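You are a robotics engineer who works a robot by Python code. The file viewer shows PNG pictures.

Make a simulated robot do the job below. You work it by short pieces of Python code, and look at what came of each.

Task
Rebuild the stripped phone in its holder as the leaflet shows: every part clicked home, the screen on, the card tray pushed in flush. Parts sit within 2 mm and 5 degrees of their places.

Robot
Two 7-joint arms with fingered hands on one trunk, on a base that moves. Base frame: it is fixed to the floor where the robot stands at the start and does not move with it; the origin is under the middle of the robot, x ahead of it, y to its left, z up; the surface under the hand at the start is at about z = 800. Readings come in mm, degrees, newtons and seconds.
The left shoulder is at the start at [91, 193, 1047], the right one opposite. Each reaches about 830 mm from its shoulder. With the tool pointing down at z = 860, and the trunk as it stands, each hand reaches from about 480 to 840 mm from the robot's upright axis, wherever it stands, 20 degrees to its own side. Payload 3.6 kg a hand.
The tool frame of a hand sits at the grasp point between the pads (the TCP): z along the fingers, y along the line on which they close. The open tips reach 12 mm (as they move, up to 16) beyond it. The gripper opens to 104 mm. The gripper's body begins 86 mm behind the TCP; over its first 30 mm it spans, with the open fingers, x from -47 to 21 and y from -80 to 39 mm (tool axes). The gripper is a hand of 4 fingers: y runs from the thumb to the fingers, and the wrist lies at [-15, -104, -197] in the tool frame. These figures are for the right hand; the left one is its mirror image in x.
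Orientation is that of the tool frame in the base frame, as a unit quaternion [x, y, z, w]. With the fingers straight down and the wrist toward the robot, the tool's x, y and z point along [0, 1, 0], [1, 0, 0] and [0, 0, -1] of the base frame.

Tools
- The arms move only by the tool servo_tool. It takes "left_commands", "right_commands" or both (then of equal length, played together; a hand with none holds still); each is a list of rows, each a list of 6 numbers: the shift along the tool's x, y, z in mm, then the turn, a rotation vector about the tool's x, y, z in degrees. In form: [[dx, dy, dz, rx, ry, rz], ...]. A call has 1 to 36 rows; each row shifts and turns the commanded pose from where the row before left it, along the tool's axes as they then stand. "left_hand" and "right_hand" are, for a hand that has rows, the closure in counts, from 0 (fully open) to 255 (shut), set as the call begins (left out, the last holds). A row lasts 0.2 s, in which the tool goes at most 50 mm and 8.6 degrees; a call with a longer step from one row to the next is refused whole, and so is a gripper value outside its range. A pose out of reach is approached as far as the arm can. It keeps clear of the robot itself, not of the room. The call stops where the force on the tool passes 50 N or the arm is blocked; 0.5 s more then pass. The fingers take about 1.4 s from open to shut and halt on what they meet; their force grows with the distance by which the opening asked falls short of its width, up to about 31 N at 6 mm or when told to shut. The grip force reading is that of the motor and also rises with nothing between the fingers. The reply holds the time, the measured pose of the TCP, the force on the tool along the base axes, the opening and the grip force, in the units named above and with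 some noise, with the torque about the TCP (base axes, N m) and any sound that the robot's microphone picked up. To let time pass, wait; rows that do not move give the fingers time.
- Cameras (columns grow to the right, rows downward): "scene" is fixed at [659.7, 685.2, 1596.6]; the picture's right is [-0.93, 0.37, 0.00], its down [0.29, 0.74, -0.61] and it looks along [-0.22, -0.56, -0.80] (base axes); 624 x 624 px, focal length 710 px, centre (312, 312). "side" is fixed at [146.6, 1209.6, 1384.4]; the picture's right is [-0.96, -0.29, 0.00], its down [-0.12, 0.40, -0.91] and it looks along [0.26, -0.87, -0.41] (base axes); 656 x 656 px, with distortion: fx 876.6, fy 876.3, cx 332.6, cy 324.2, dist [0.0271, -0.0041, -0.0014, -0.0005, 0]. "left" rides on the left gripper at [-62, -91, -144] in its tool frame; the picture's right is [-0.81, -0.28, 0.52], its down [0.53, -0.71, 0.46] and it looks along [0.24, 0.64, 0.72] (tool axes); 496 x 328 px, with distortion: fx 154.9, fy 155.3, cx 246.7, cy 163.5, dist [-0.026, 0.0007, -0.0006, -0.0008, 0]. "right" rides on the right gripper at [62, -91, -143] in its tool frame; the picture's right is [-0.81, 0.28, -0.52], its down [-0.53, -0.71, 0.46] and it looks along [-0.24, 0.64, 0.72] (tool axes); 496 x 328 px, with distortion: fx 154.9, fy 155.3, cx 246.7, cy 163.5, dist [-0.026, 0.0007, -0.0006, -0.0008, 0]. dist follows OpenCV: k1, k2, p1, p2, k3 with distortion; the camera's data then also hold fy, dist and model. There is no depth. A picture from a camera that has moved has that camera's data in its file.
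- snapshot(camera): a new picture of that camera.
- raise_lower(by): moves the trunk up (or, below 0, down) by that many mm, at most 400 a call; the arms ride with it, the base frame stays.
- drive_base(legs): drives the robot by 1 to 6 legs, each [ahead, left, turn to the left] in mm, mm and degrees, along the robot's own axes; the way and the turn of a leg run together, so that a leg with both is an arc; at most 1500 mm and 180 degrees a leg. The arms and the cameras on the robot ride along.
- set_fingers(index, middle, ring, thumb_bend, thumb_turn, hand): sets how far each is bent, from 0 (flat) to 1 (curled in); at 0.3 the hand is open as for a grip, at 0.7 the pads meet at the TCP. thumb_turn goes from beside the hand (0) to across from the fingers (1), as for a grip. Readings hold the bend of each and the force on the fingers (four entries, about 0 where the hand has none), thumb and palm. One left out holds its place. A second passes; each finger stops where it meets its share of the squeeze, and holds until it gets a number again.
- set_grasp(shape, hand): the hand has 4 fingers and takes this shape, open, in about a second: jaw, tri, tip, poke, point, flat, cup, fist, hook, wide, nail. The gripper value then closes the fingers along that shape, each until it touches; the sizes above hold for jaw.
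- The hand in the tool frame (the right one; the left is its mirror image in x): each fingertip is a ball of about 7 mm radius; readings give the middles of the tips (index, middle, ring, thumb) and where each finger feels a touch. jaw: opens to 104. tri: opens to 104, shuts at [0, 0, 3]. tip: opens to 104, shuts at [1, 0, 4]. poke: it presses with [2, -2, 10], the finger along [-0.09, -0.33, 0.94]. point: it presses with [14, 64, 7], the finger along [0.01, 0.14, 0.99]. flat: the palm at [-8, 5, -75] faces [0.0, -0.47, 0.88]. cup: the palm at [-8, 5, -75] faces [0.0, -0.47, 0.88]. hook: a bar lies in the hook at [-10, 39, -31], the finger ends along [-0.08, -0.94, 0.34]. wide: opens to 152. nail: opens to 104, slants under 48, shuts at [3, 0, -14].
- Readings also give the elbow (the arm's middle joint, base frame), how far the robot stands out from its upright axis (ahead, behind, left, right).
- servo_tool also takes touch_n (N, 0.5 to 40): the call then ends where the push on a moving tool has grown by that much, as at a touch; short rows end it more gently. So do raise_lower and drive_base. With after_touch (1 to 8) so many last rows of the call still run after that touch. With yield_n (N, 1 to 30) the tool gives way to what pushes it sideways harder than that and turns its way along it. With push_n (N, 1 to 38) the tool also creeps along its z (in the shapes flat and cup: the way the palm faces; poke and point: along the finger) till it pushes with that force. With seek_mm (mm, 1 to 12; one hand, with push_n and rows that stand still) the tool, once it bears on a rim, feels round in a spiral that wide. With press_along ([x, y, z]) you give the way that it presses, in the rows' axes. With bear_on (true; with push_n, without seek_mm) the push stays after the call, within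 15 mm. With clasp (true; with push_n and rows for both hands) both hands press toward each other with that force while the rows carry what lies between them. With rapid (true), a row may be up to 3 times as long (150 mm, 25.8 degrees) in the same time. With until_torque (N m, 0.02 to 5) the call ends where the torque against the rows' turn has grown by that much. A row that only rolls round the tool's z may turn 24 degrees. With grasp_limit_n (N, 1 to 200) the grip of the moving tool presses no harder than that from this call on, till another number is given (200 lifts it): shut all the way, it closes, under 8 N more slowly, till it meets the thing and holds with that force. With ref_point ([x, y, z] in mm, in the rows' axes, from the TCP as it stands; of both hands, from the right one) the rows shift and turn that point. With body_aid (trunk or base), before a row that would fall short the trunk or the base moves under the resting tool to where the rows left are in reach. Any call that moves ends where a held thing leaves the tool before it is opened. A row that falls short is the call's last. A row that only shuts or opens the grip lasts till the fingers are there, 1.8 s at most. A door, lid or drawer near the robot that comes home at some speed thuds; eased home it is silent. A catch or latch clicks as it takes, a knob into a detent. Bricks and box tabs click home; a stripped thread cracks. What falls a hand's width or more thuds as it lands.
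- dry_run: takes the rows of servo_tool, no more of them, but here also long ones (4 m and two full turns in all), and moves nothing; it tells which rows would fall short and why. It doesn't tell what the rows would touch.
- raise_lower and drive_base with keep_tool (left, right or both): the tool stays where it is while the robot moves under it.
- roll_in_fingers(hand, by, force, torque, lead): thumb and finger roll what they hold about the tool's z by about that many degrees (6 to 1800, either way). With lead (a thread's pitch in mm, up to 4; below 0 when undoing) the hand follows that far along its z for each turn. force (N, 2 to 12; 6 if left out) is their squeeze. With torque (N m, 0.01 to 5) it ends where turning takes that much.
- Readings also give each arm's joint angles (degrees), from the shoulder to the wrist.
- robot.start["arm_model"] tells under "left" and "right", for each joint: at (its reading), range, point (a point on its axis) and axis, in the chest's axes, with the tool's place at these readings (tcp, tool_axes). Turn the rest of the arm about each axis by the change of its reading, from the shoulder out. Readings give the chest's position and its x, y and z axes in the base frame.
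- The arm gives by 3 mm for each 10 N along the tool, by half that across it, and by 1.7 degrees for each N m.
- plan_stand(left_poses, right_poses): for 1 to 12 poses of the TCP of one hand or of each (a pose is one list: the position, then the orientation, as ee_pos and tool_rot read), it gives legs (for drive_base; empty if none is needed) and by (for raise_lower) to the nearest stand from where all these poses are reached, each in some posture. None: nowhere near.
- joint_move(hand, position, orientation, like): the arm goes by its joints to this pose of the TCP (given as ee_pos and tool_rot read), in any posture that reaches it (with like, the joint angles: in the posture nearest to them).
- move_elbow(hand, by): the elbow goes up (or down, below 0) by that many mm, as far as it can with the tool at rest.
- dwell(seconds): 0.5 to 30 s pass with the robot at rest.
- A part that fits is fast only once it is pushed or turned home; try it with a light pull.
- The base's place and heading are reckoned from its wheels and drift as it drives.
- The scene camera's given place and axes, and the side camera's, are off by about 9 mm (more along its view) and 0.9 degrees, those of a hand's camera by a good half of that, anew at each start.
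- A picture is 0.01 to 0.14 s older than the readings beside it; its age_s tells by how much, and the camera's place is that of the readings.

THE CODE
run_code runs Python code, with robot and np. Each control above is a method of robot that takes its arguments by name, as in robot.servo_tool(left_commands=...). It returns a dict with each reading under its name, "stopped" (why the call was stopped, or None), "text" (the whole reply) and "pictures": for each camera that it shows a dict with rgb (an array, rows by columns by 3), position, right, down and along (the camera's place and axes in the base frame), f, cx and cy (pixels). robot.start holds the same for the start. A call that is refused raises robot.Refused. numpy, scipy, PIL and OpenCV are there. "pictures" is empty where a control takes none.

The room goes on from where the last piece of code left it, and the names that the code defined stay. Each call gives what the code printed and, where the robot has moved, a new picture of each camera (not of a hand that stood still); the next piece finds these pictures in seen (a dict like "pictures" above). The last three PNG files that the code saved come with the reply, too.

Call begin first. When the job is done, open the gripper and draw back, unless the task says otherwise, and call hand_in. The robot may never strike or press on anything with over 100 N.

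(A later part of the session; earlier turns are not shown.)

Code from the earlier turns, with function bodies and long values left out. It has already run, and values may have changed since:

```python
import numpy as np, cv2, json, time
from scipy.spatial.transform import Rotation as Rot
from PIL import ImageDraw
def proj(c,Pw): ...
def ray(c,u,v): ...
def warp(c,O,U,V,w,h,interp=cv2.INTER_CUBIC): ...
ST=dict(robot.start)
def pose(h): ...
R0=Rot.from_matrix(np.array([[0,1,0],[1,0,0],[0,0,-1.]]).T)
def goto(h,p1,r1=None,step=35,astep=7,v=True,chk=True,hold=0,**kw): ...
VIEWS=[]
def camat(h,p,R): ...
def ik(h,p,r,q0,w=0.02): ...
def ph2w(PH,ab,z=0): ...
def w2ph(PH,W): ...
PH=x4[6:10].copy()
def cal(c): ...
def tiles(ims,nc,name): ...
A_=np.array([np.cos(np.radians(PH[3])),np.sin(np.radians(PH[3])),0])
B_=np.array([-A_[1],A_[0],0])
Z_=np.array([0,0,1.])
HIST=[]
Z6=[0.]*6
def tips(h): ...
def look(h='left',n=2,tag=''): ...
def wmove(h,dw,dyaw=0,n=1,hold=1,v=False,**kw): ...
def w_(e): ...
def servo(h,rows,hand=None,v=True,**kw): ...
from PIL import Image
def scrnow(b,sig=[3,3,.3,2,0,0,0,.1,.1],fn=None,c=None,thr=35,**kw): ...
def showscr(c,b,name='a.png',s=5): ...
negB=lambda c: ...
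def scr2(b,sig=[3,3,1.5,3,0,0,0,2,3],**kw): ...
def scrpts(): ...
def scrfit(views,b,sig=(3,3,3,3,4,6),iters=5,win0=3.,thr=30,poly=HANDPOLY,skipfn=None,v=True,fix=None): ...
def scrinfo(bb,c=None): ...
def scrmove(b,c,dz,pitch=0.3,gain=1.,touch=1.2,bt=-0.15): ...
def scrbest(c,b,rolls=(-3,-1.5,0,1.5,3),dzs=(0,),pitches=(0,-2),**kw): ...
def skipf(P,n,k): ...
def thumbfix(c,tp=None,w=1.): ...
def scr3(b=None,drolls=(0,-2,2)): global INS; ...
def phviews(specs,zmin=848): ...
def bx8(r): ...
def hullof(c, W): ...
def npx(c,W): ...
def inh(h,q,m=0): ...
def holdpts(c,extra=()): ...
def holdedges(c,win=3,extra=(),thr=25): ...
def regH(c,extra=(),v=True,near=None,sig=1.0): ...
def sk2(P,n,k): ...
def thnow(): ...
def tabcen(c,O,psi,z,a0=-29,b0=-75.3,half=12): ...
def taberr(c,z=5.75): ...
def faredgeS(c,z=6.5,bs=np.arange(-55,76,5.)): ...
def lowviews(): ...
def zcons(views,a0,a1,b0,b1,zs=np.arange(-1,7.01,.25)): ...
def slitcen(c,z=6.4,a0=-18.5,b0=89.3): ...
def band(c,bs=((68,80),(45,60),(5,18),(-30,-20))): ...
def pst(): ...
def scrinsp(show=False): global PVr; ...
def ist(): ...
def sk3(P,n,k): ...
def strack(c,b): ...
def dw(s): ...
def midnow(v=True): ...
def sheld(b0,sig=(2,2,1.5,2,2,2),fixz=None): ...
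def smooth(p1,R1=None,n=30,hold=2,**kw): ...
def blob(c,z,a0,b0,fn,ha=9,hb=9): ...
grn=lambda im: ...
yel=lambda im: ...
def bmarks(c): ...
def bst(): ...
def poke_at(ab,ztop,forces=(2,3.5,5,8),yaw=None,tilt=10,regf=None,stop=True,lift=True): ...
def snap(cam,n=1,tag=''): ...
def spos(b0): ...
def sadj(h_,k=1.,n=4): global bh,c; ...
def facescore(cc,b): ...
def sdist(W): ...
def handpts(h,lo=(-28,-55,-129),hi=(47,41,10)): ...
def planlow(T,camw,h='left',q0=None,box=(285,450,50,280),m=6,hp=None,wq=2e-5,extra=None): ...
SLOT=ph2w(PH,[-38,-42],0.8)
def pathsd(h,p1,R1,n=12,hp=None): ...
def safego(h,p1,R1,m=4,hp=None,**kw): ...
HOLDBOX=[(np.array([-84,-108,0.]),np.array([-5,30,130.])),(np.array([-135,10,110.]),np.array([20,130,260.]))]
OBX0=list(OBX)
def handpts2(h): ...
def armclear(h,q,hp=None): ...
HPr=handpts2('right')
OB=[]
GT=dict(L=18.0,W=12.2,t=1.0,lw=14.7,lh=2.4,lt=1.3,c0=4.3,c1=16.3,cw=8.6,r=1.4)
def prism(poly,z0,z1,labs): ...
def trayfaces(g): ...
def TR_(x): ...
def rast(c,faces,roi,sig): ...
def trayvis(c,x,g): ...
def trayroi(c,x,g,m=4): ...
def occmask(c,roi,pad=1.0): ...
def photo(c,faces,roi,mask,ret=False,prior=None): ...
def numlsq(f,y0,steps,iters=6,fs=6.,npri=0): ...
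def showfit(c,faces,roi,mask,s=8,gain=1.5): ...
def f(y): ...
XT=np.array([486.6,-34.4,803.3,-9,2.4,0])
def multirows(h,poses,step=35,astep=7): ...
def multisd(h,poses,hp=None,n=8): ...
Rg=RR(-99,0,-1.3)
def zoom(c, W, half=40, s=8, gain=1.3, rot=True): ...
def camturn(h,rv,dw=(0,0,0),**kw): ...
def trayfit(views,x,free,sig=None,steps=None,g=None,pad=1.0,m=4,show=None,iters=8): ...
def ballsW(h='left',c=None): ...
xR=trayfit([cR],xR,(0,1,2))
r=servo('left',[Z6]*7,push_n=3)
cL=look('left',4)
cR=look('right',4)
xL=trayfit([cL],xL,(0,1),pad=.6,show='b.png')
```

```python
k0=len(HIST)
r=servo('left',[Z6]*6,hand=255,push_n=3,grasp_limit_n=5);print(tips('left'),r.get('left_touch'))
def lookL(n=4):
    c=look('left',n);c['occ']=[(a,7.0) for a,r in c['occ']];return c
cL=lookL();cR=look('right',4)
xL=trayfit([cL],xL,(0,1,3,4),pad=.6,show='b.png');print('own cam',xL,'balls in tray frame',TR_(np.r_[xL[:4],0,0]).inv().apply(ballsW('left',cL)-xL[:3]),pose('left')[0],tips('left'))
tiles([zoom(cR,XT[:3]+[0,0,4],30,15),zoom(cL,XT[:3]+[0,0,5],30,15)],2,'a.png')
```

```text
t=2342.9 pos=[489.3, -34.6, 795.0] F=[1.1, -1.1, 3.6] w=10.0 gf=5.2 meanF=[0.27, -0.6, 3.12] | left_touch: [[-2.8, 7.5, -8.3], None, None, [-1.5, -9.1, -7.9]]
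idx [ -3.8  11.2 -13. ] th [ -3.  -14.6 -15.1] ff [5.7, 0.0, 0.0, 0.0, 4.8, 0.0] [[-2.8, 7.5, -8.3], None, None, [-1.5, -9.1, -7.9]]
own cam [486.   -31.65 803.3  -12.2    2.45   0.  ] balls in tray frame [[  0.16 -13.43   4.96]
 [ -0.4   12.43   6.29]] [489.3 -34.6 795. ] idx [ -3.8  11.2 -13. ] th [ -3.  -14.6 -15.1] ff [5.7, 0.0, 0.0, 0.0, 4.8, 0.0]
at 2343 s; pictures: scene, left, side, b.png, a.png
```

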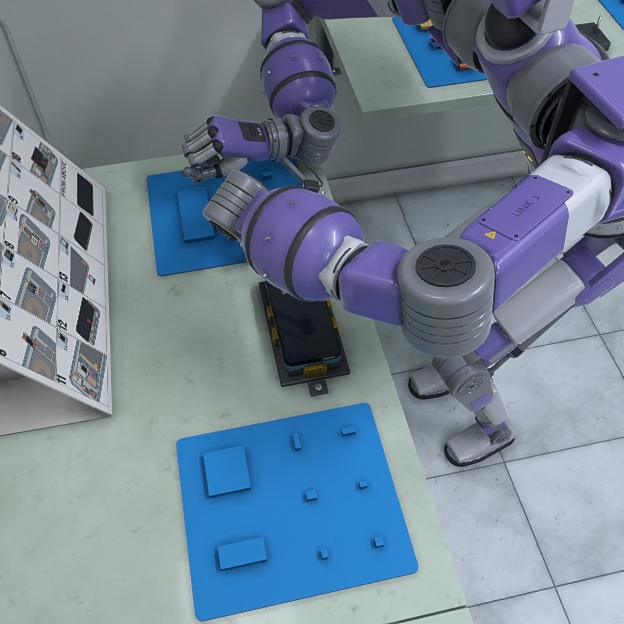

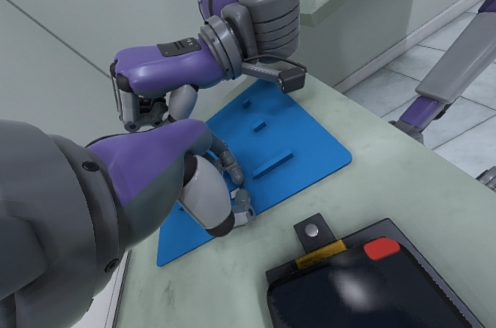

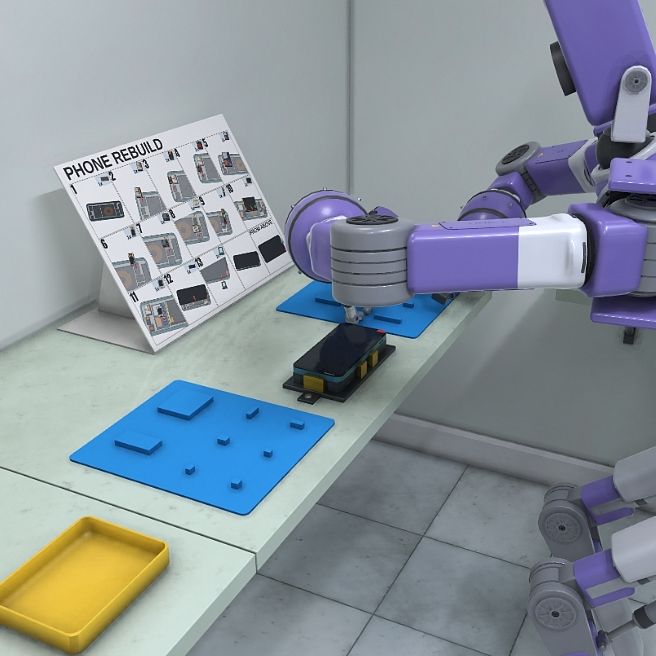

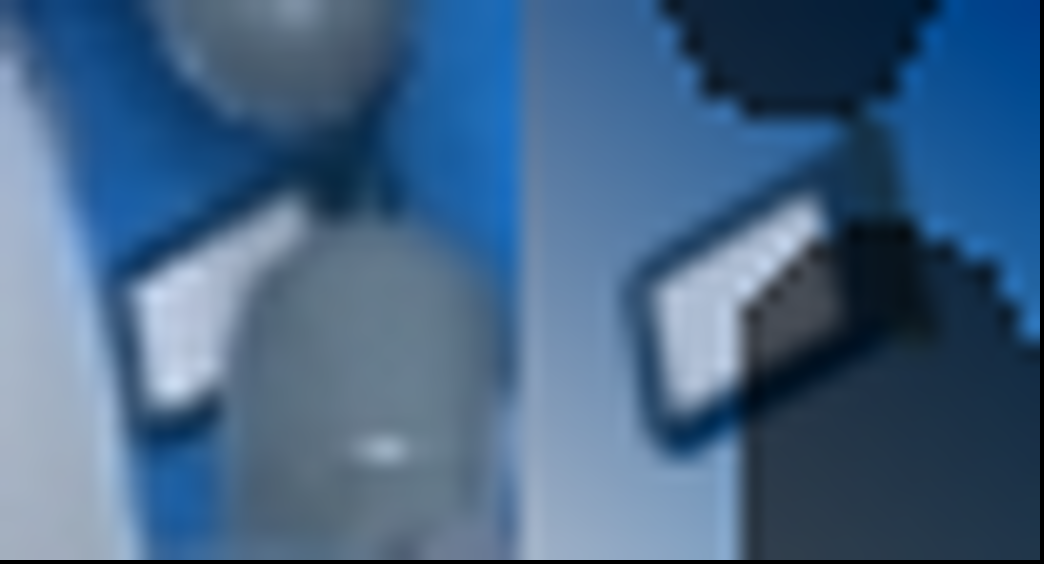

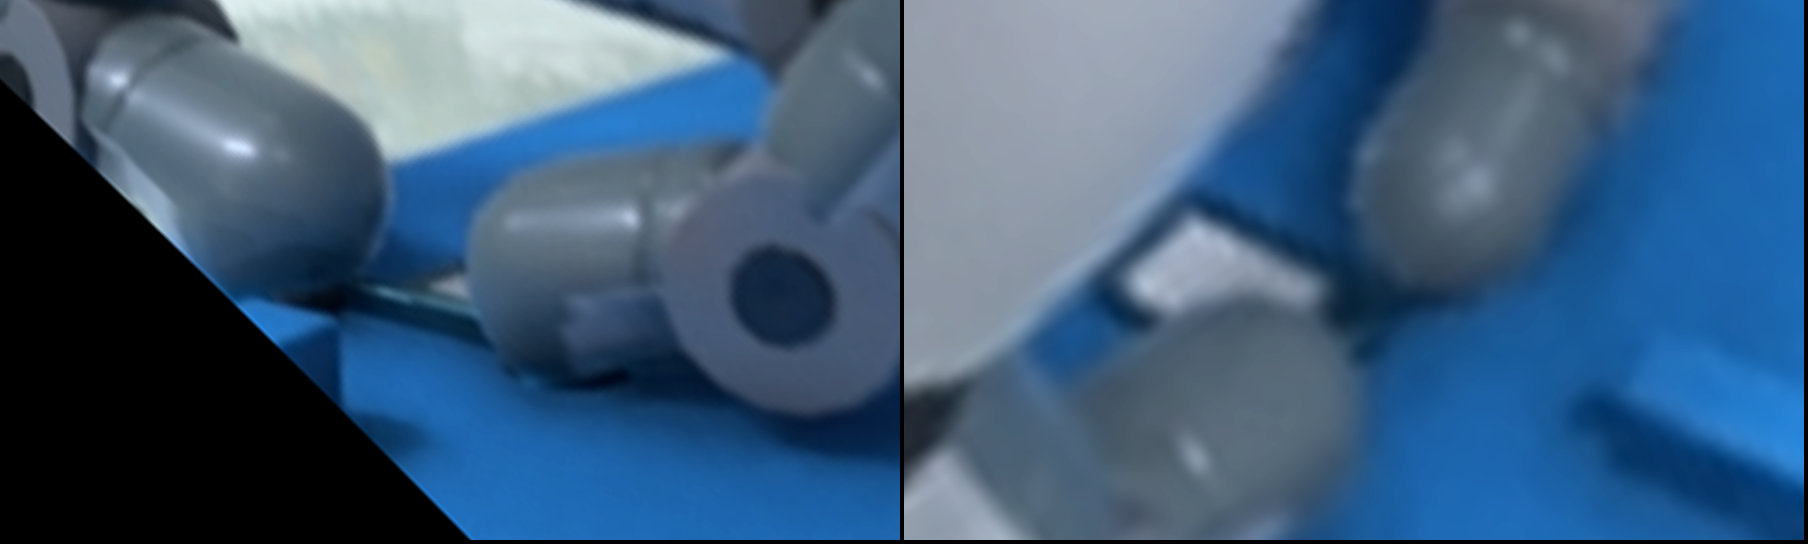

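```python
r=wmove('left',np.array([0,0,7.]),n=6,hold=3,v=True);print(tips('left'))
cL=lookL();cR=look('right',4)
x0=xL.copy();x0[2]+=pose('left')[0][2]-795.3
xL=trayfit([cL],x0,(0,1,3,4),pad=.6,show='b.png');print('own cam',xL,'balls in tray frame',TR_(np.r_[xL[:4],0,0]).inv().apply(ballsW('left',cL)-xL[:3]),pose('left')[0],tips('left'))
tiles([zoom(cR,XT[:3]+[0,0,8],30,15),zoom(cL,XT[:3]+[0,0,10],30,15)],2,'a.png')
```

```text
t=2344.8 pos=[487.5, -34.2, 803.1] F=[0.7, 0.7, 0.1] w=9.3 gf=5.0 meanF=[-0.15, 0.06, -0.16] | left_touch: [[-3.4, 5.9, -8.1], None, None, [-2.6, -8.9, -7.5]]
idx [ -3.8  11.2 -13. ] th [ -3.  -14.6 -15.1] ff [4.1, 0.1, 0.1, 0.1, 3.9, 0.1]
own cam [484.59 -30.26 811.1  -11.74  -0.04   0.  ] balls in tray frame [[  0.9  -14.43   4.28]
 [  0.54  11.43   5.66]] [487.5 -34.2 803.1] idx [ -3.8  11.2 -13. ] th [ -3.  -14.6 -15.1] ff [4.1, 0.1, 0.1, 0.1, 3.9, 0.1]
at 2345 s; pictures: scene, left, side, b.png, a.png
```

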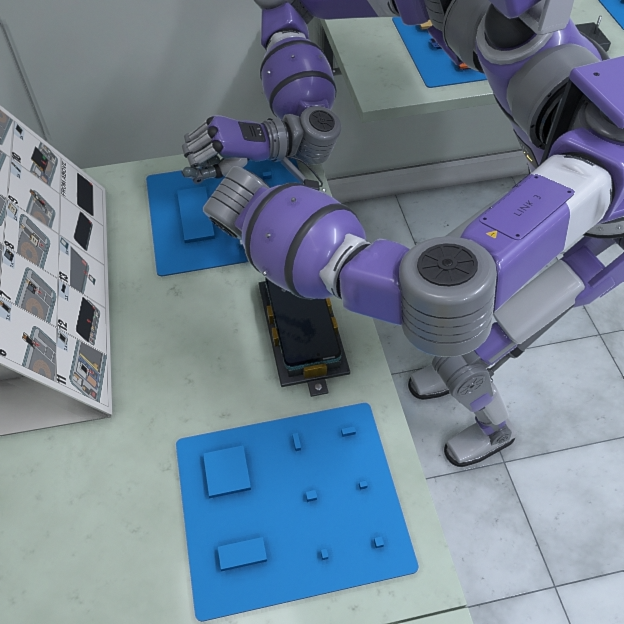

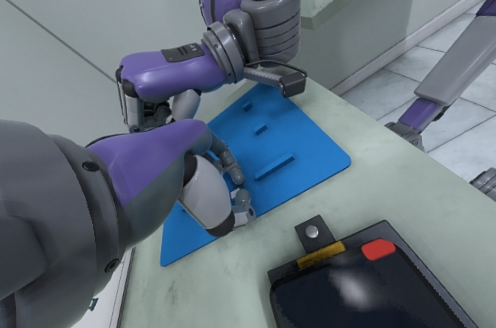

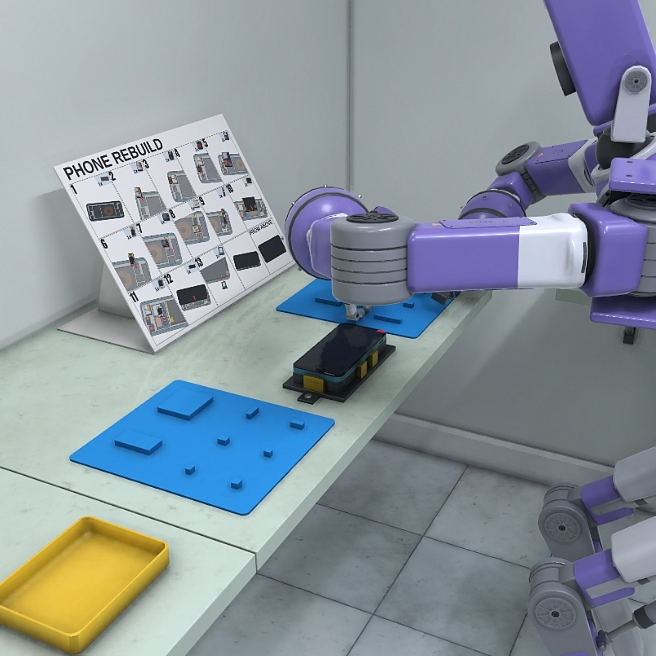

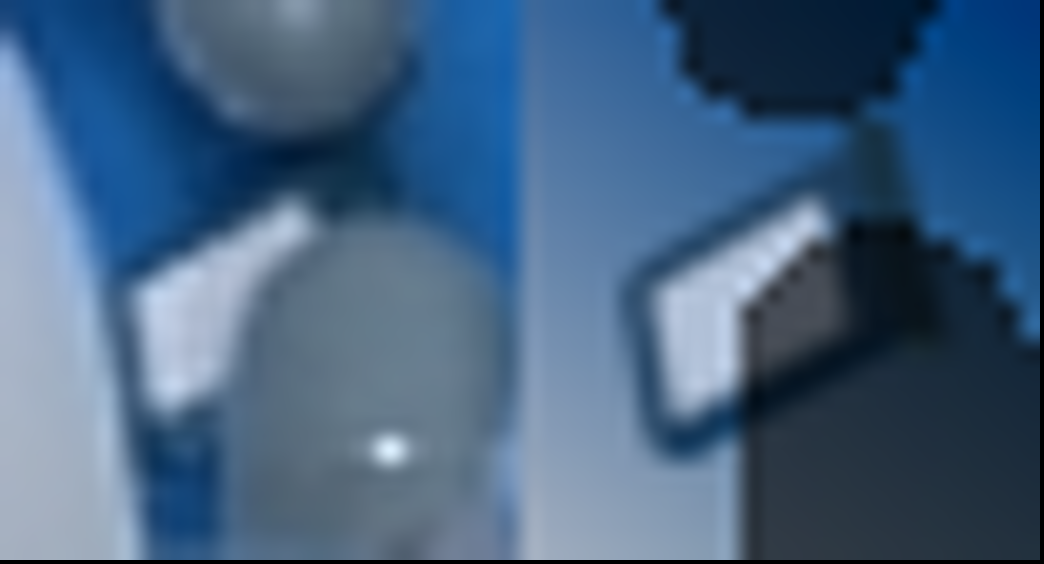

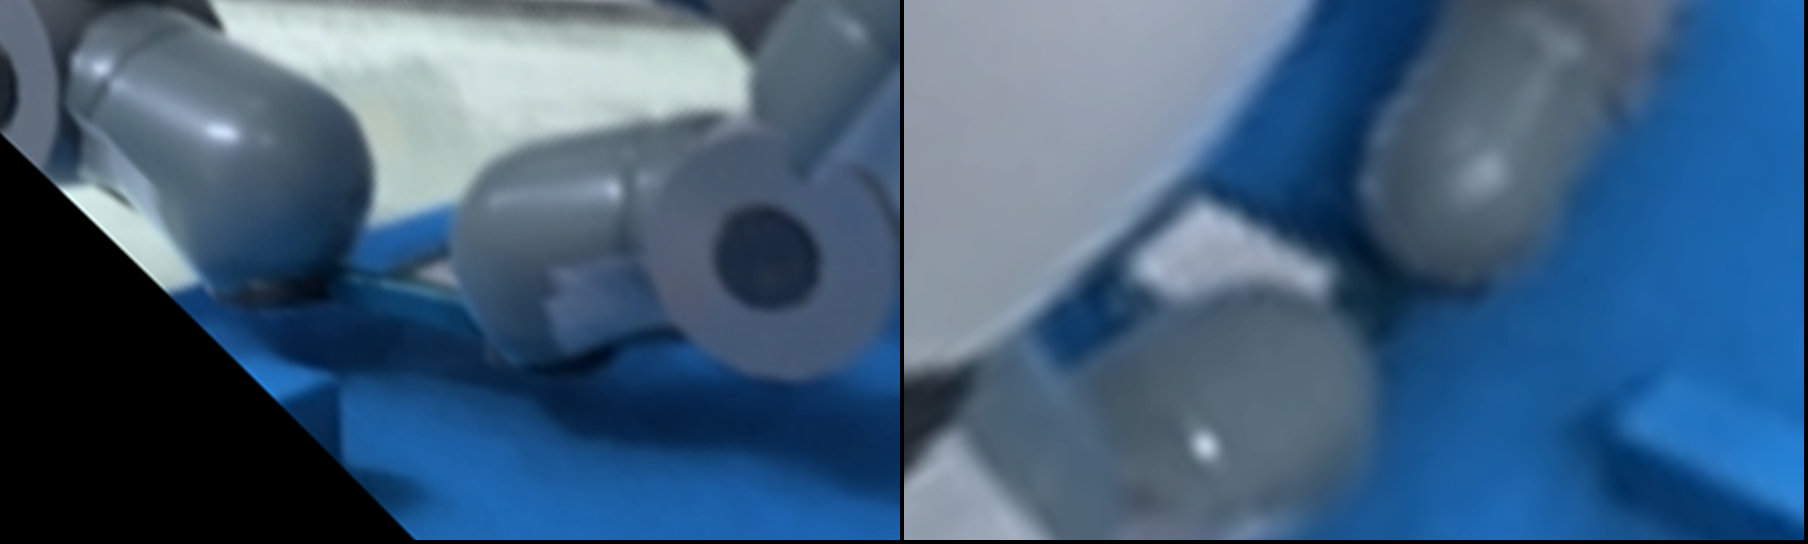

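```python
p,R=pose('left');TIN=(R.inv().apply(xL[:3]-cL['tcp']),R.inv()*TR_(np.r_[xL[:4],1.5,0]));print(TIN[0],(R0*TIN[1]).as_euler('ZYX',degrees=True))
def holdpose(lip,ypr=(0,0,0)):
    Rt=Rot.from_euler('ZYX',[PH[3]+ypr[0],ypr[1],ypr[2]],degrees=True)*TIN[1].inv();return ph2w(PH,lip[:2],lip[2])-Rt.apply(TIN[0]),Rt
def traynow(c=None):
    p,R=pose('left');return np.r_[(p if c is None else c['tcp'])+R.apply(TIN[0]),(R*TIN[1]).as_euler('ZYX',degrees=True)]
p1,R1=holdpose([-72,-42,13]);print(p1,(R1*R0.inv()).as_euler('ZYX',degrees=True))
smooth(np.r_[p[:2],p1[2]],n=8,hold=0,v=False);print(tips('left'))
smooth(p1,R1,n=26,hold=1,v=False);print(tips('left'))
p1,R1=holdpose([-70,-42,1]);smooth(p1,R1,n=8,hold=2,v=True);print(tips('left'),ST['left_joint angles'])
cL=lookL();tiles([zoom(cL,SLOT+w_([-15,0,0]),36,15)],1,'a.png')
```

```text
[-4.07 -3.37 -9.13] [87.48  1.7   1.59]
[393.53  93.92 829.77] [-96.49  -1.67   1.63]
idx [ -3.8  11.2 -13. ] th [ -3.  -14.6 -15.1] ff [4.0, 0.0, 0.1, 0.0, 3.9, 0.1]
idx [ -3.8  11.2 -13. ] th [ -2.6 -13.5 -14.3] ff [4.0, 0.0, 0.0, 0.0, 4.2, 0.0]
t=2354.4 pos=[394.9, 93.7, 818.3] F=[-1.2, -0.5, -0.3] w=8.8 gf=5.2 meanF=[0.13, 0.28, 0.15] | left_touch: [[-2.4, 5.7, -7.4], None, None, [-1.5, -9.9, -8.4]]
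idx [ -3.8  11.2 -13. ] th [ -2.6 -13.5 -14.3] ff [4.1, 0.0, 0.1, 0.1, 4.2, 0.0] [129.5, 60.2, -101.0, 125.6, 110.1, -50.0, -40.9]
at 2354 s; pictures: scene, left, side, a.png
```

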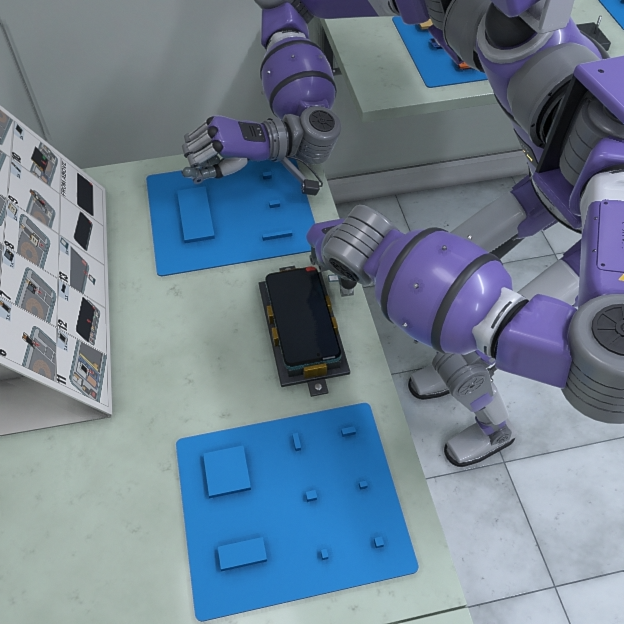

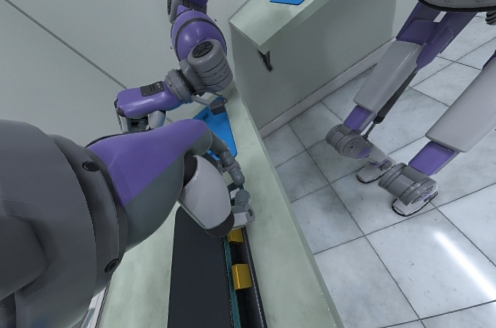

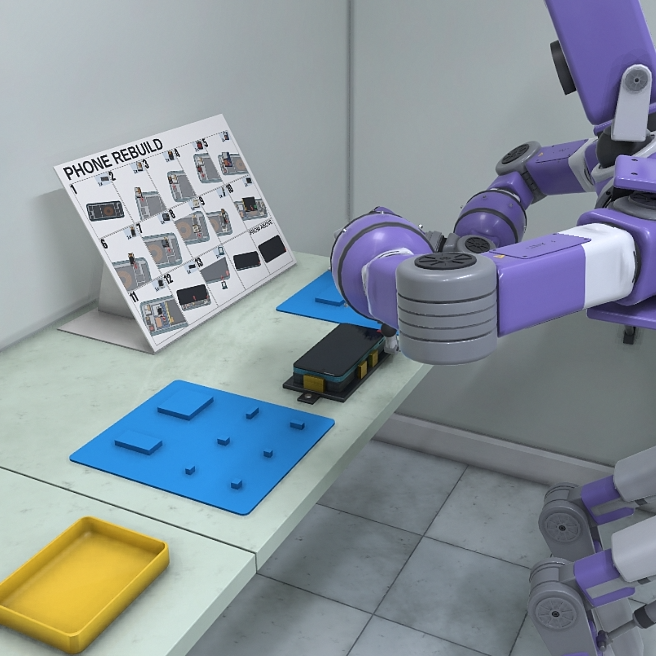

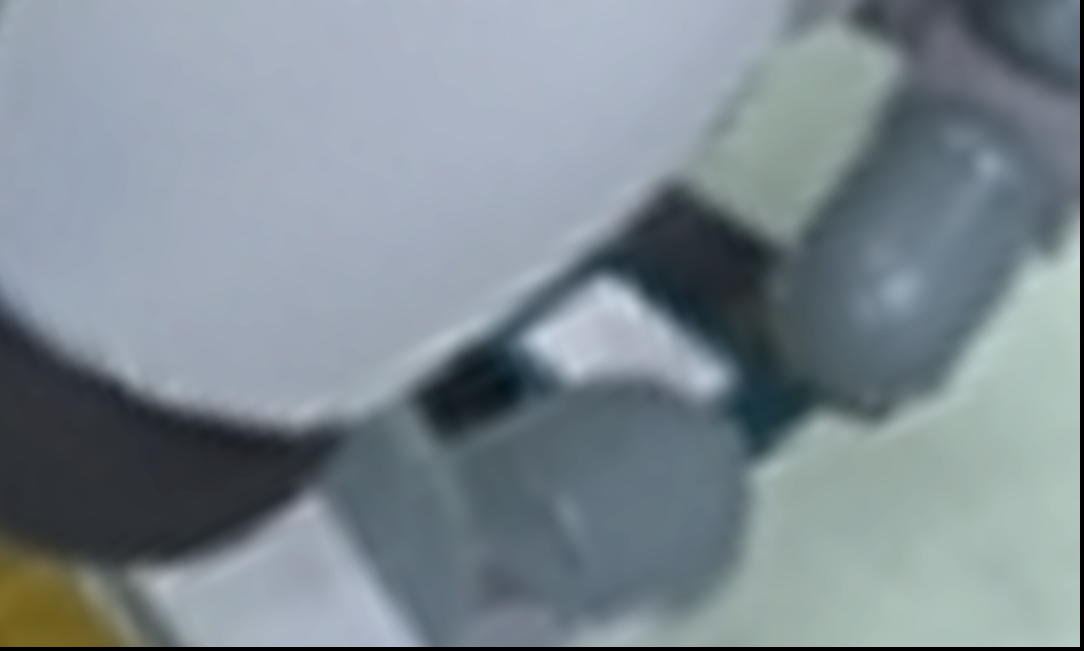

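```python
cc=[v for v in VIEWS if v['cam']=='right'][-1];cc=cal(cc);pl=np.array([487.5,-34.2,803.1])
Image.fromarray(cc['rgb'][:220,:300]).resize((1500,1100),Image.BICUBIC).save('a.png')
def ona(c,uv,O,n):
    t,w=ray(c,*uv);return t+w*((O-t)@n)/(w@n)
for uv in [(108,174),(175,166),(207,80)]:
    print(uv,Rg.inv().apply(ona(cc,uv,pl+A_*(-4-9),A_)-pl))
OBX=OBX0+[(np.array([-85,-106,-2.]),np.array([-33,-42,110.])),(np.array([-96,-97,22.]),np.array([4,30,130.])),HOLDBOX[1]]
OB3=[]
for cam in ((-62,-120,0),(-72,-120,0),(-58,-125,2)):
    print(cam,end=' ');OB3.append(planlow(SLOT+w_([-8,0,0]),ph2w(PH,cam[:2],cam[2]),h='right',q0=OB[4][2],box=(30,215,30,298),hp=HPr,m=4))
```

```text
(108, 174) [-13.01  31.47 -15.69]
(175, 166) [-13.01  45.49 -35.48]
(207, 80) [-13.    22.05 -75.78]
(-62, -120, 0) cost 0.38 tcp [112. -79.  26.] cam [ -61. -128.    4.] uv [44. 37.] cl 3.7 q [ 108.   35. -108.  119.  -43.  -67.   98.] wrist [370. -76. 861.] elb [ 348. -349.  955.] gap 95.0
(-72, -120, 0) cost 0.42 tcp [ 105. -100.   26.] cam [ -72. -128.    5.] uv [42. 42.] cl 3.8 q [ 102.   36. -103.  123.  -42.  -74.   91.] wrist [349. -72. 861.] elb [ 335. -353.  929.] gap 95.0
(-58, -125, 2) cost 0.11 tcp [112. -79.  26.] cam [ -61. -128.    4.] uv [45. 35.] cl 3.9 q [ 109.   35. -108.  120.  -42.  -67.   97.] wrist [370. -76. 863.] elb [ 348. -349.  956.] gap 95.0
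at 2354 s; pictures: a.png
```

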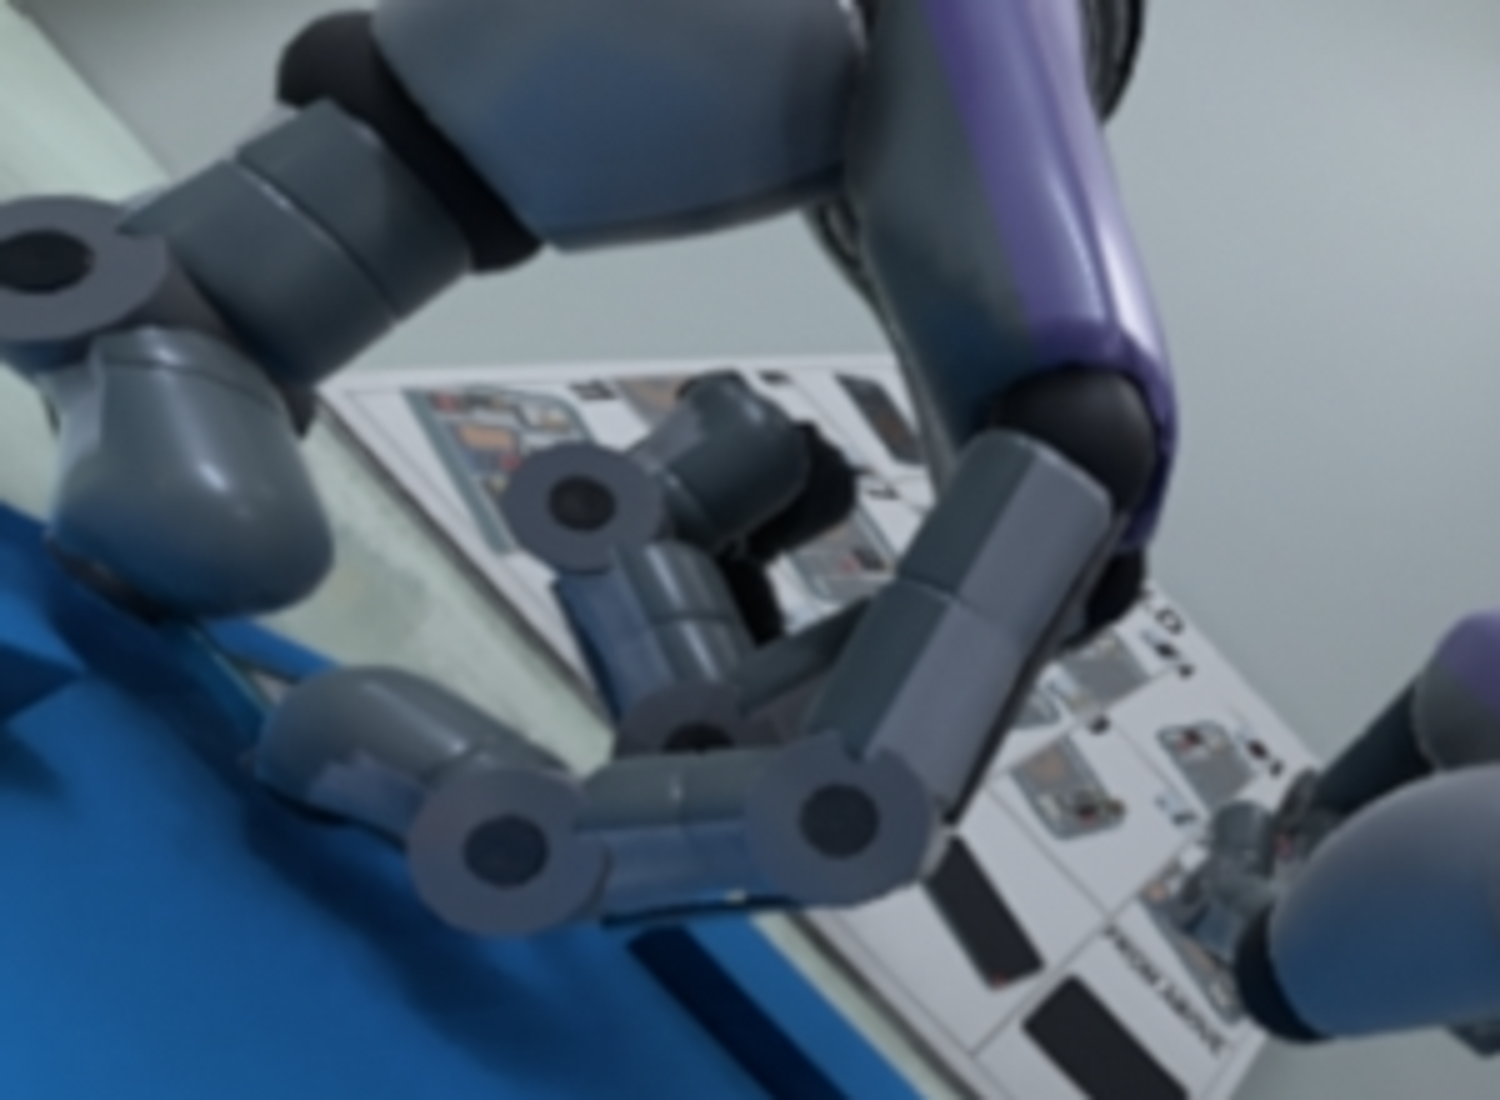

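```python
OBX=OBX0+[(np.array([-82,-100,-2.]),np.array([-35,-42,110.])),(np.array([-96,-97,22.]),np.array([4,30,130.])),HOLDBOX[1]]
pO,RO,qO=OB3[2]
WP=[(pO+w_([8,-45,22]),RO),(pO+w_([4,-15,12]),RO),(pO+w_([4,0,0]),RO)]
multisd('right',WP,HPr);rows=multirows('right',WP);print(len(rows),robot.dry_run(right_commands=rows)['text'])
```

```text
min hand/cam/arm [16.6 12.2 14.2] ikerr 0.0 q [ 108.   45. -103.  125.  -42.  -60.   96.]
  min hand/cam/arm [11.1 21.6 14.9] ikerr 0.0 q [ 106.   39. -103.  122.  -42.  -63.   95.]
  min hand/cam/arm [4.  9.6 4.3] ikerr 0.0 q [ 105.   36. -103.  119.  -43.  -64.   95.]
7 every row is in reach
right fingertips at the last pose, as now bent (base frame): [[517.0, 19.0, 873.0], [523.0, 5.0, 874.0], [524.0, -12.0, 878.0], [552.0, 50.0, 870.0]]
at 2354 s; pictures: scene, side
```

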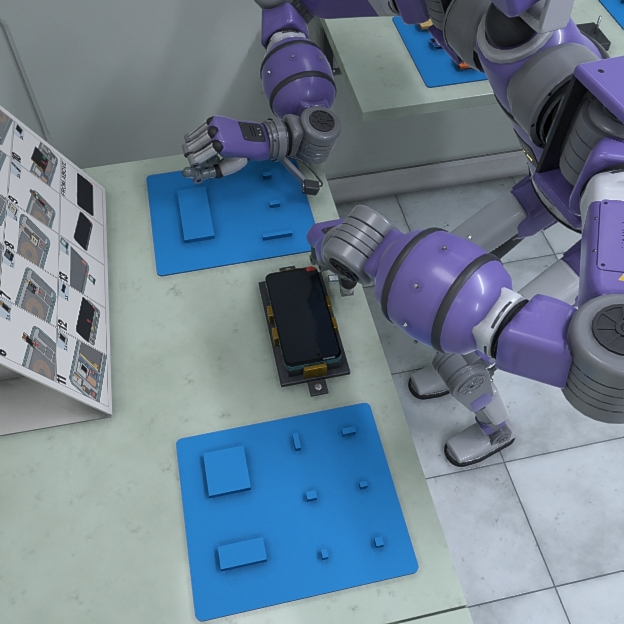

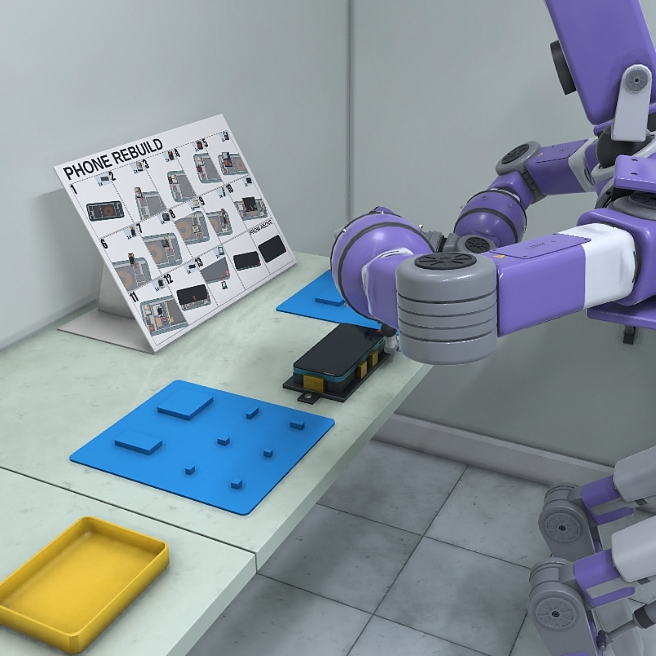

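```python
goto('right',*WP[0],step=12,astep=3,v=False,hold=1)
r=goto('right',*WP[1],step=5,hold=2,touch_n=4)
cR=look('right',4);print(w2ph(PH,cR['position']),tips('left'),pose('left')[0],ST['chest position'])
tiles([zoom(cR,SLOT+w_([-12,0,0]),36,15)],1,'a.png')
```

```text
t=2359.2 pos=[566.5, 17.0, 863.2] F=[0.0, 1.4, 0.3] w=95.9 gf=0.0 meanF=[0.17, 0.17, -0.03] | left_touch: [[-2.6, 6.7, -7.9], None, None, [-1.7, -9.5, -8.4]]
[ -56.22 -137.28   15.49] idx [ -3.8  11.2 -13. ] th [ -3.5 -14.9 -14.8] ff [4.4, 0.0, 0.0, 0.0, 4.4, 0.0] [394.9  93.6 818.3] [76.7, 1.3, 1054.2]
at 2359 s; pictures: scene, right, side, a.png
```

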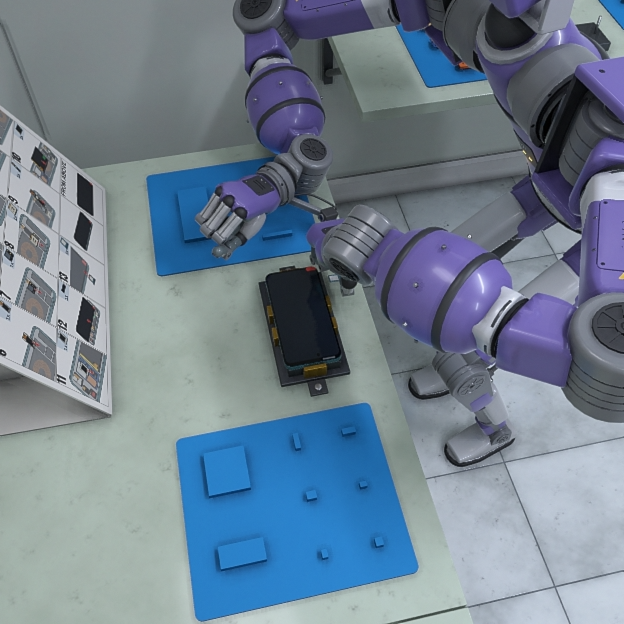

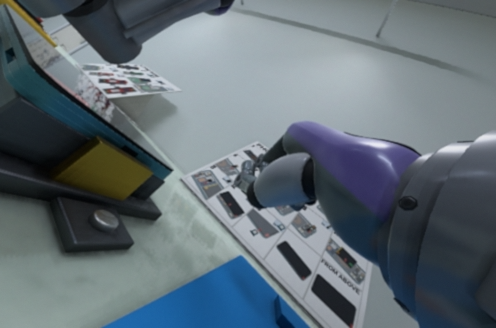

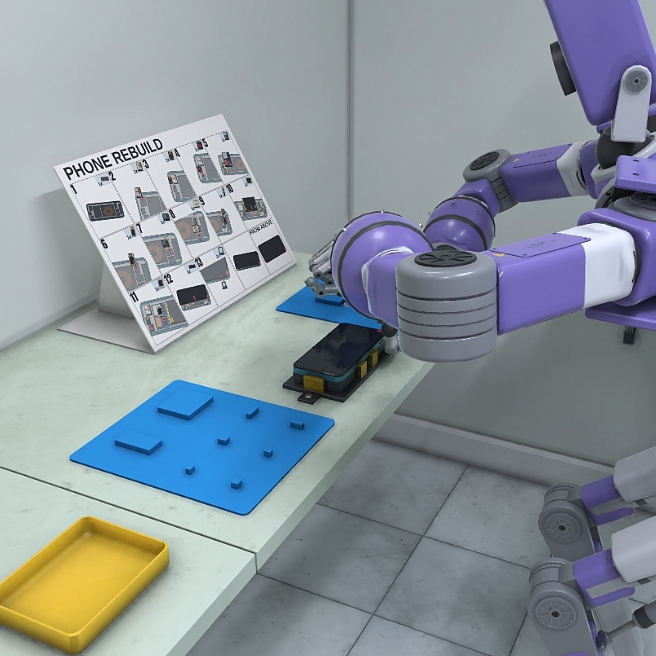

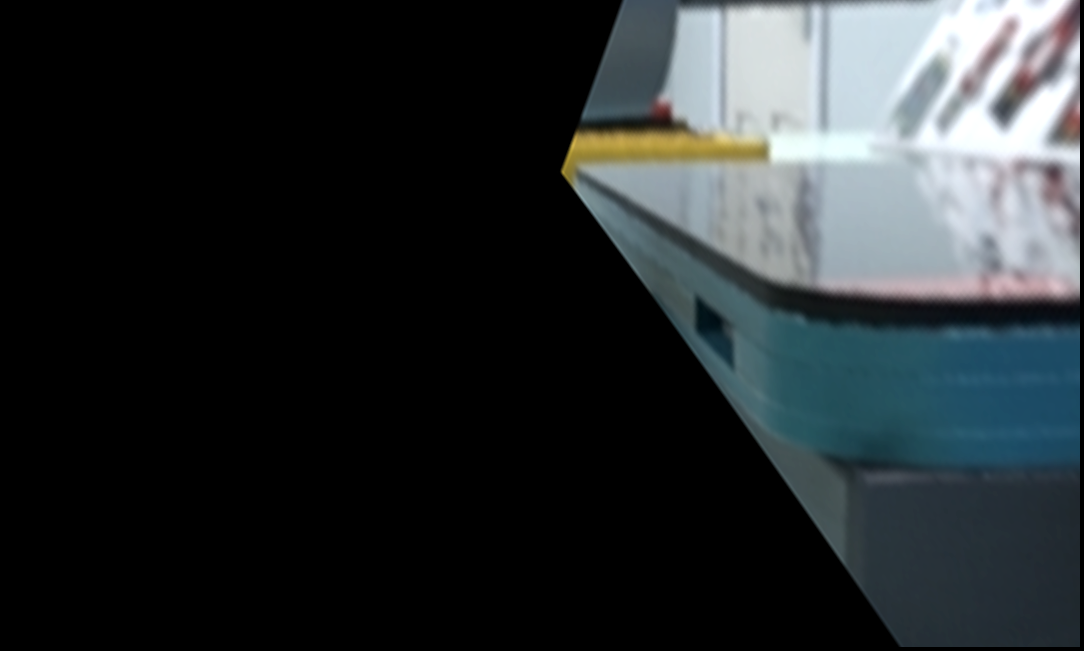

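```python
def camplan(h,rv,camto):
    p,R=pose(h);cp=camat(h,p,R.as_matrix())['position'];D=Rot.from_rotvec(np.radians(rv));cw=ph2w(PH,camto[:2],camto[2]) if False else None
    off=cp-look(h,1)['position'];tgt=ph2w(PH,camto[:2],camto[2])+off;p1,R1=tgt+D.apply(p-cp),D*R
    q,e=ik(h,p1,R1,np.array(ST[h+'_joint angles']));cl=armclear(h,q,HPr)[0];i=np.argmin(cl[:-6])
    c=camat(h,p1,R1.as_matrix());c['position']=c['position']-off
    print('hand',cl[i].round(1),HPr[i].round(),w2ph(PH,p1+R1.apply(HPr[i])).round(),'cam/arm',cl[-6:].round(),'q',q.round(),'uv',proj(c,np.array([SLOT,SLOT+w_([-20,0,0]),SLOT+w_([-10,0,-5])])).round().tolist());return p1,R1
for rv in ([0,0,13],[0,0,18]):
    p1,R1=camplan('right',rv,(-58,-125,2))
```

```text
hand -4.4 [  28.   41. -129.] [ -0. -78. 115.] cam/arm [ 8. -5. 37. 96.  3. 65.] q [ 106.   36. -103.  116.  -49.  -50.  102.] uv [[121.0, 102.0], [67.0, 49.0], [85.0, 86.0]]
hand -9.2 [  28.   41. -129.] [ -5. -73. 115.] cam/arm [ 8. -6. 39. 96.  4. 65.] q [ 106.   36. -103.  115.  -52.  -44.  106.] uv [[137.0, 117.0], [90.0, 71.0], [105.0, 104.0]]
at 2359 s; pictures: none, as the robot has not moved
```

```python
HPr=HPr[~((HPr[:,2]<-120)&(HPr[:,1]>5))]
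p1,R1=camplan('right',np.array([0,0,9])-A_*5,(-59,-125,2))
r=goto('right',p1,R1,step=4,astep=1.5,hold=2,touch_n=4)
cR=look('right',4);print(w2ph(PH,cR['position']),tips('left'),pose('left')[0],ST['chest position'],armclear('right',np.array(ST['right_joint angles']),HPr)[0][-6:])
tiles([zoom(cR,SLOT+w_([-12,0,0]),30,20)],1,'a.png')
```

```text
hand -2.6 [ 28. -52. -10.] [ 66. -69. -26.] cam/arm [  8.   5.  45. 101.  11.  71.] q [ 108.   36. -105.  118.  -41.  -54.   94.] uv [[125.0, 80.0], [72.0, 20.0], [89.0, 61.0]]
t=2362.3 pos=[561.4, 59.2, 843.8] F=[0.3, -0.7, -0.4] w=95.9 gf=0.0 meanF=[0.01, 0.08, -0.2] | left_touch: [[-2.3, 6.0, -8.0], None, None, [-2.5, -9.1, -8.5]]
[ -59.27 -125.97    1.36] idx [ -3.8  11.2 -13. ] th [ -3.5 -14.9 -14.8] ff [4.4, 0.0, 0.0, 0.0, 4.3, 0.1] [394.9  93.6 818.3] [76.7, 0.4, 1054.9] [  7.61   3.88  47.37 103.62  12.4   73.43]
at 2362 s; pictures: scene, right, side, a.png
```

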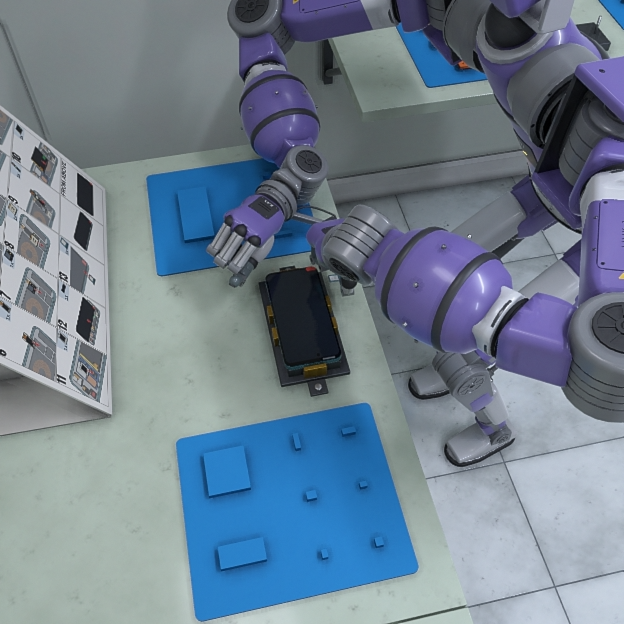

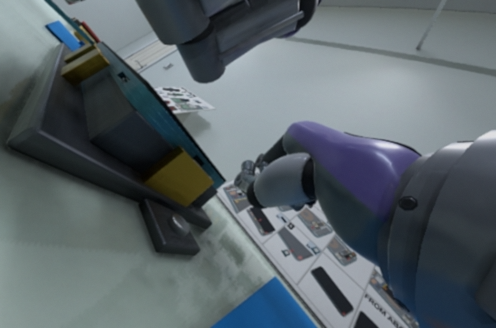

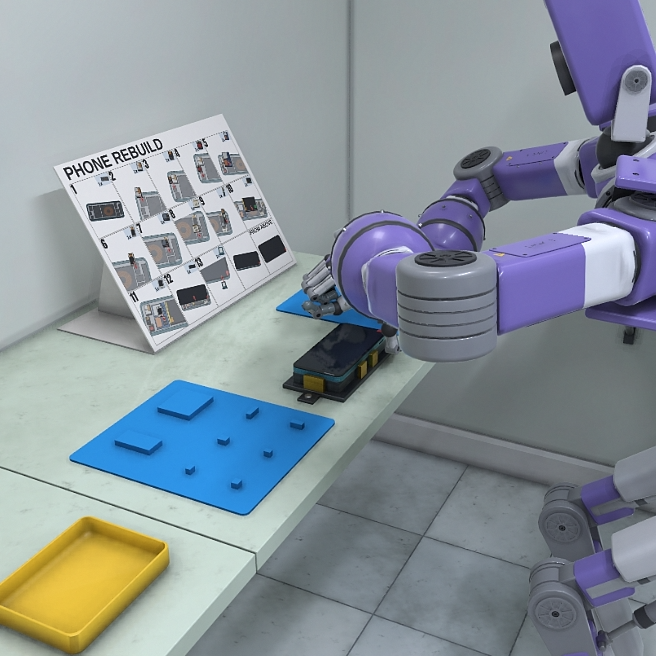

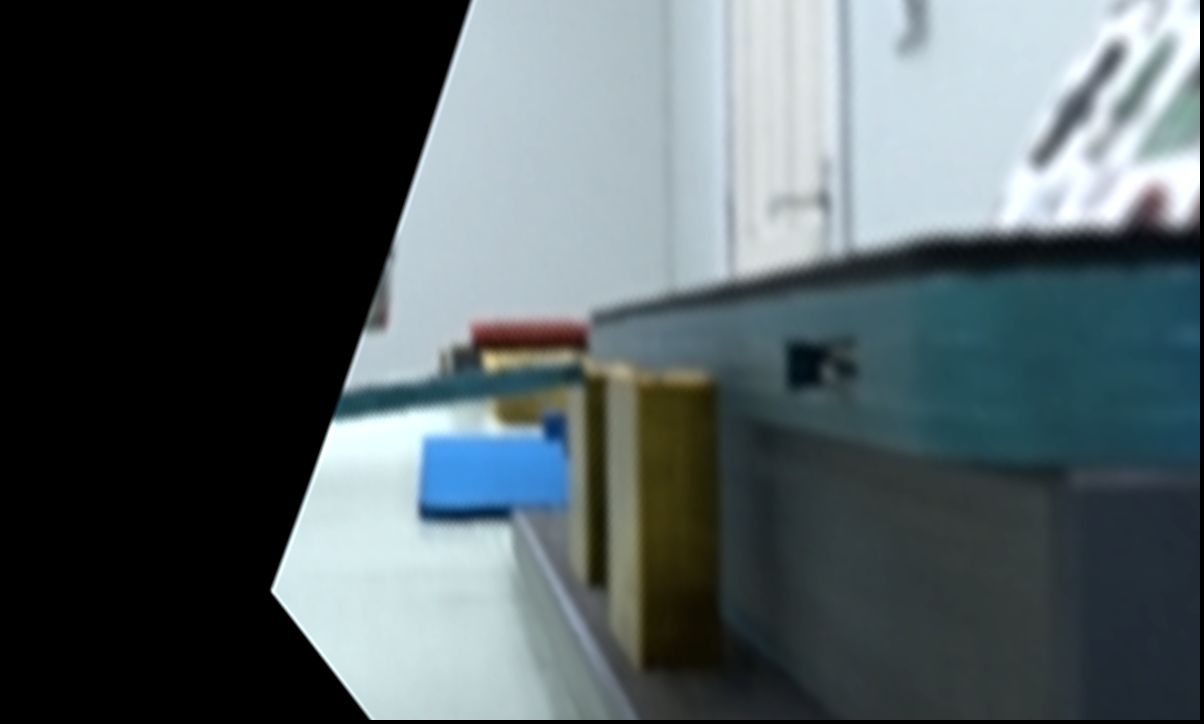

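```python
def prof(c,b=-48.1,a0=-66,a1=-28,z0=-6,z1=8,s=30,gain=1.3,grid=True):
    O=ph2w(PH,[0,b]);im=warp(c,O+A_*a0+Z_*z1,A_/s,-Z_/s,int((a1-a0)*s),int((z1-z0)*s));im=np.clip(im*float(gain),0,255).astype(np.uint8)
    I=Image.fromarray(im);D=ImageDraw.Draw(I,'RGBA')
    if grid:
        for z in range(int(z0),int(z1)): D.line([(0,(z1-z)*s),(I.width,(z1-z)*s)],fill=(255,255,0,50));D.text((2,(z1-z)*s),'%g'%z,fill=(255,0,0))
        for a in range(int(a0),int(a1),2): D.line([((a-a0)*s,0),((a-a0)*s,I.height)],fill=(255,255,0,40));D.text(((a-a0)*s,2),'%g'%a,fill=(255,0,0))
    return np.array(I)
im0=prof(cR)
def trayrot(rv,dw=(0,0,0),about=9,n=8,**kw):
    p,R=pose('left');x=traynow();C=x[:3]+TR_(x).apply([about,0,0]);D=Rot.from_rotvec(np.radians(rv))
    return smooth(C+D.apply(p-C)+np.array(dw),D*R,n=n,hold=3,v=False,**kw)
r=trayrot(B_*7.0,w_([2,0,0.5]))
p1,R1=camplan('right',np.array([0,0,5])+A_*1.5,(-52,-124,1.2))
r=goto('right',p1,R1,step=3,astep=1.5,hold=2,touch_n=4)
cR=look('right',6);print(w2ph(PH,cR['position']),tips('left'),pose('left')[0])
tiles([im0,prof(cR)],1,'a.png')
```

```text
hand -1.6 [ 28. -52. -10.] [ 68. -55. -25.] cam/arm [  7.  -1.  46. 101.  10.  72.] q [ 108.   35. -105.  115.  -46.  -47.  100.] uv [[125.0, 85.0], [70.0, 24.0], [88.0, 66.0]]
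t=2366.4 pos=[564.3, 71.3, 846.2] F=[0.1, 0.8, -0.2] w=95.9 gf=0.1 meanF=[-0.16, 0.23, -0.11] | left_touch: [[-2.5, 6.0, -8.1], None, None, [-2.3, -9.1, -7.2]]
[ -51.19 -126.2     0.76] idx [ -3.8  11.2 -13. ] th [ -3.5 -14.9 -14.8] ff [4.4, 0.1, 0.0, 0.0, 4.3, 0.1] [395.1  93.7 818.8]
at 2366 s; pictures: scene, right, left, side, a.png
```

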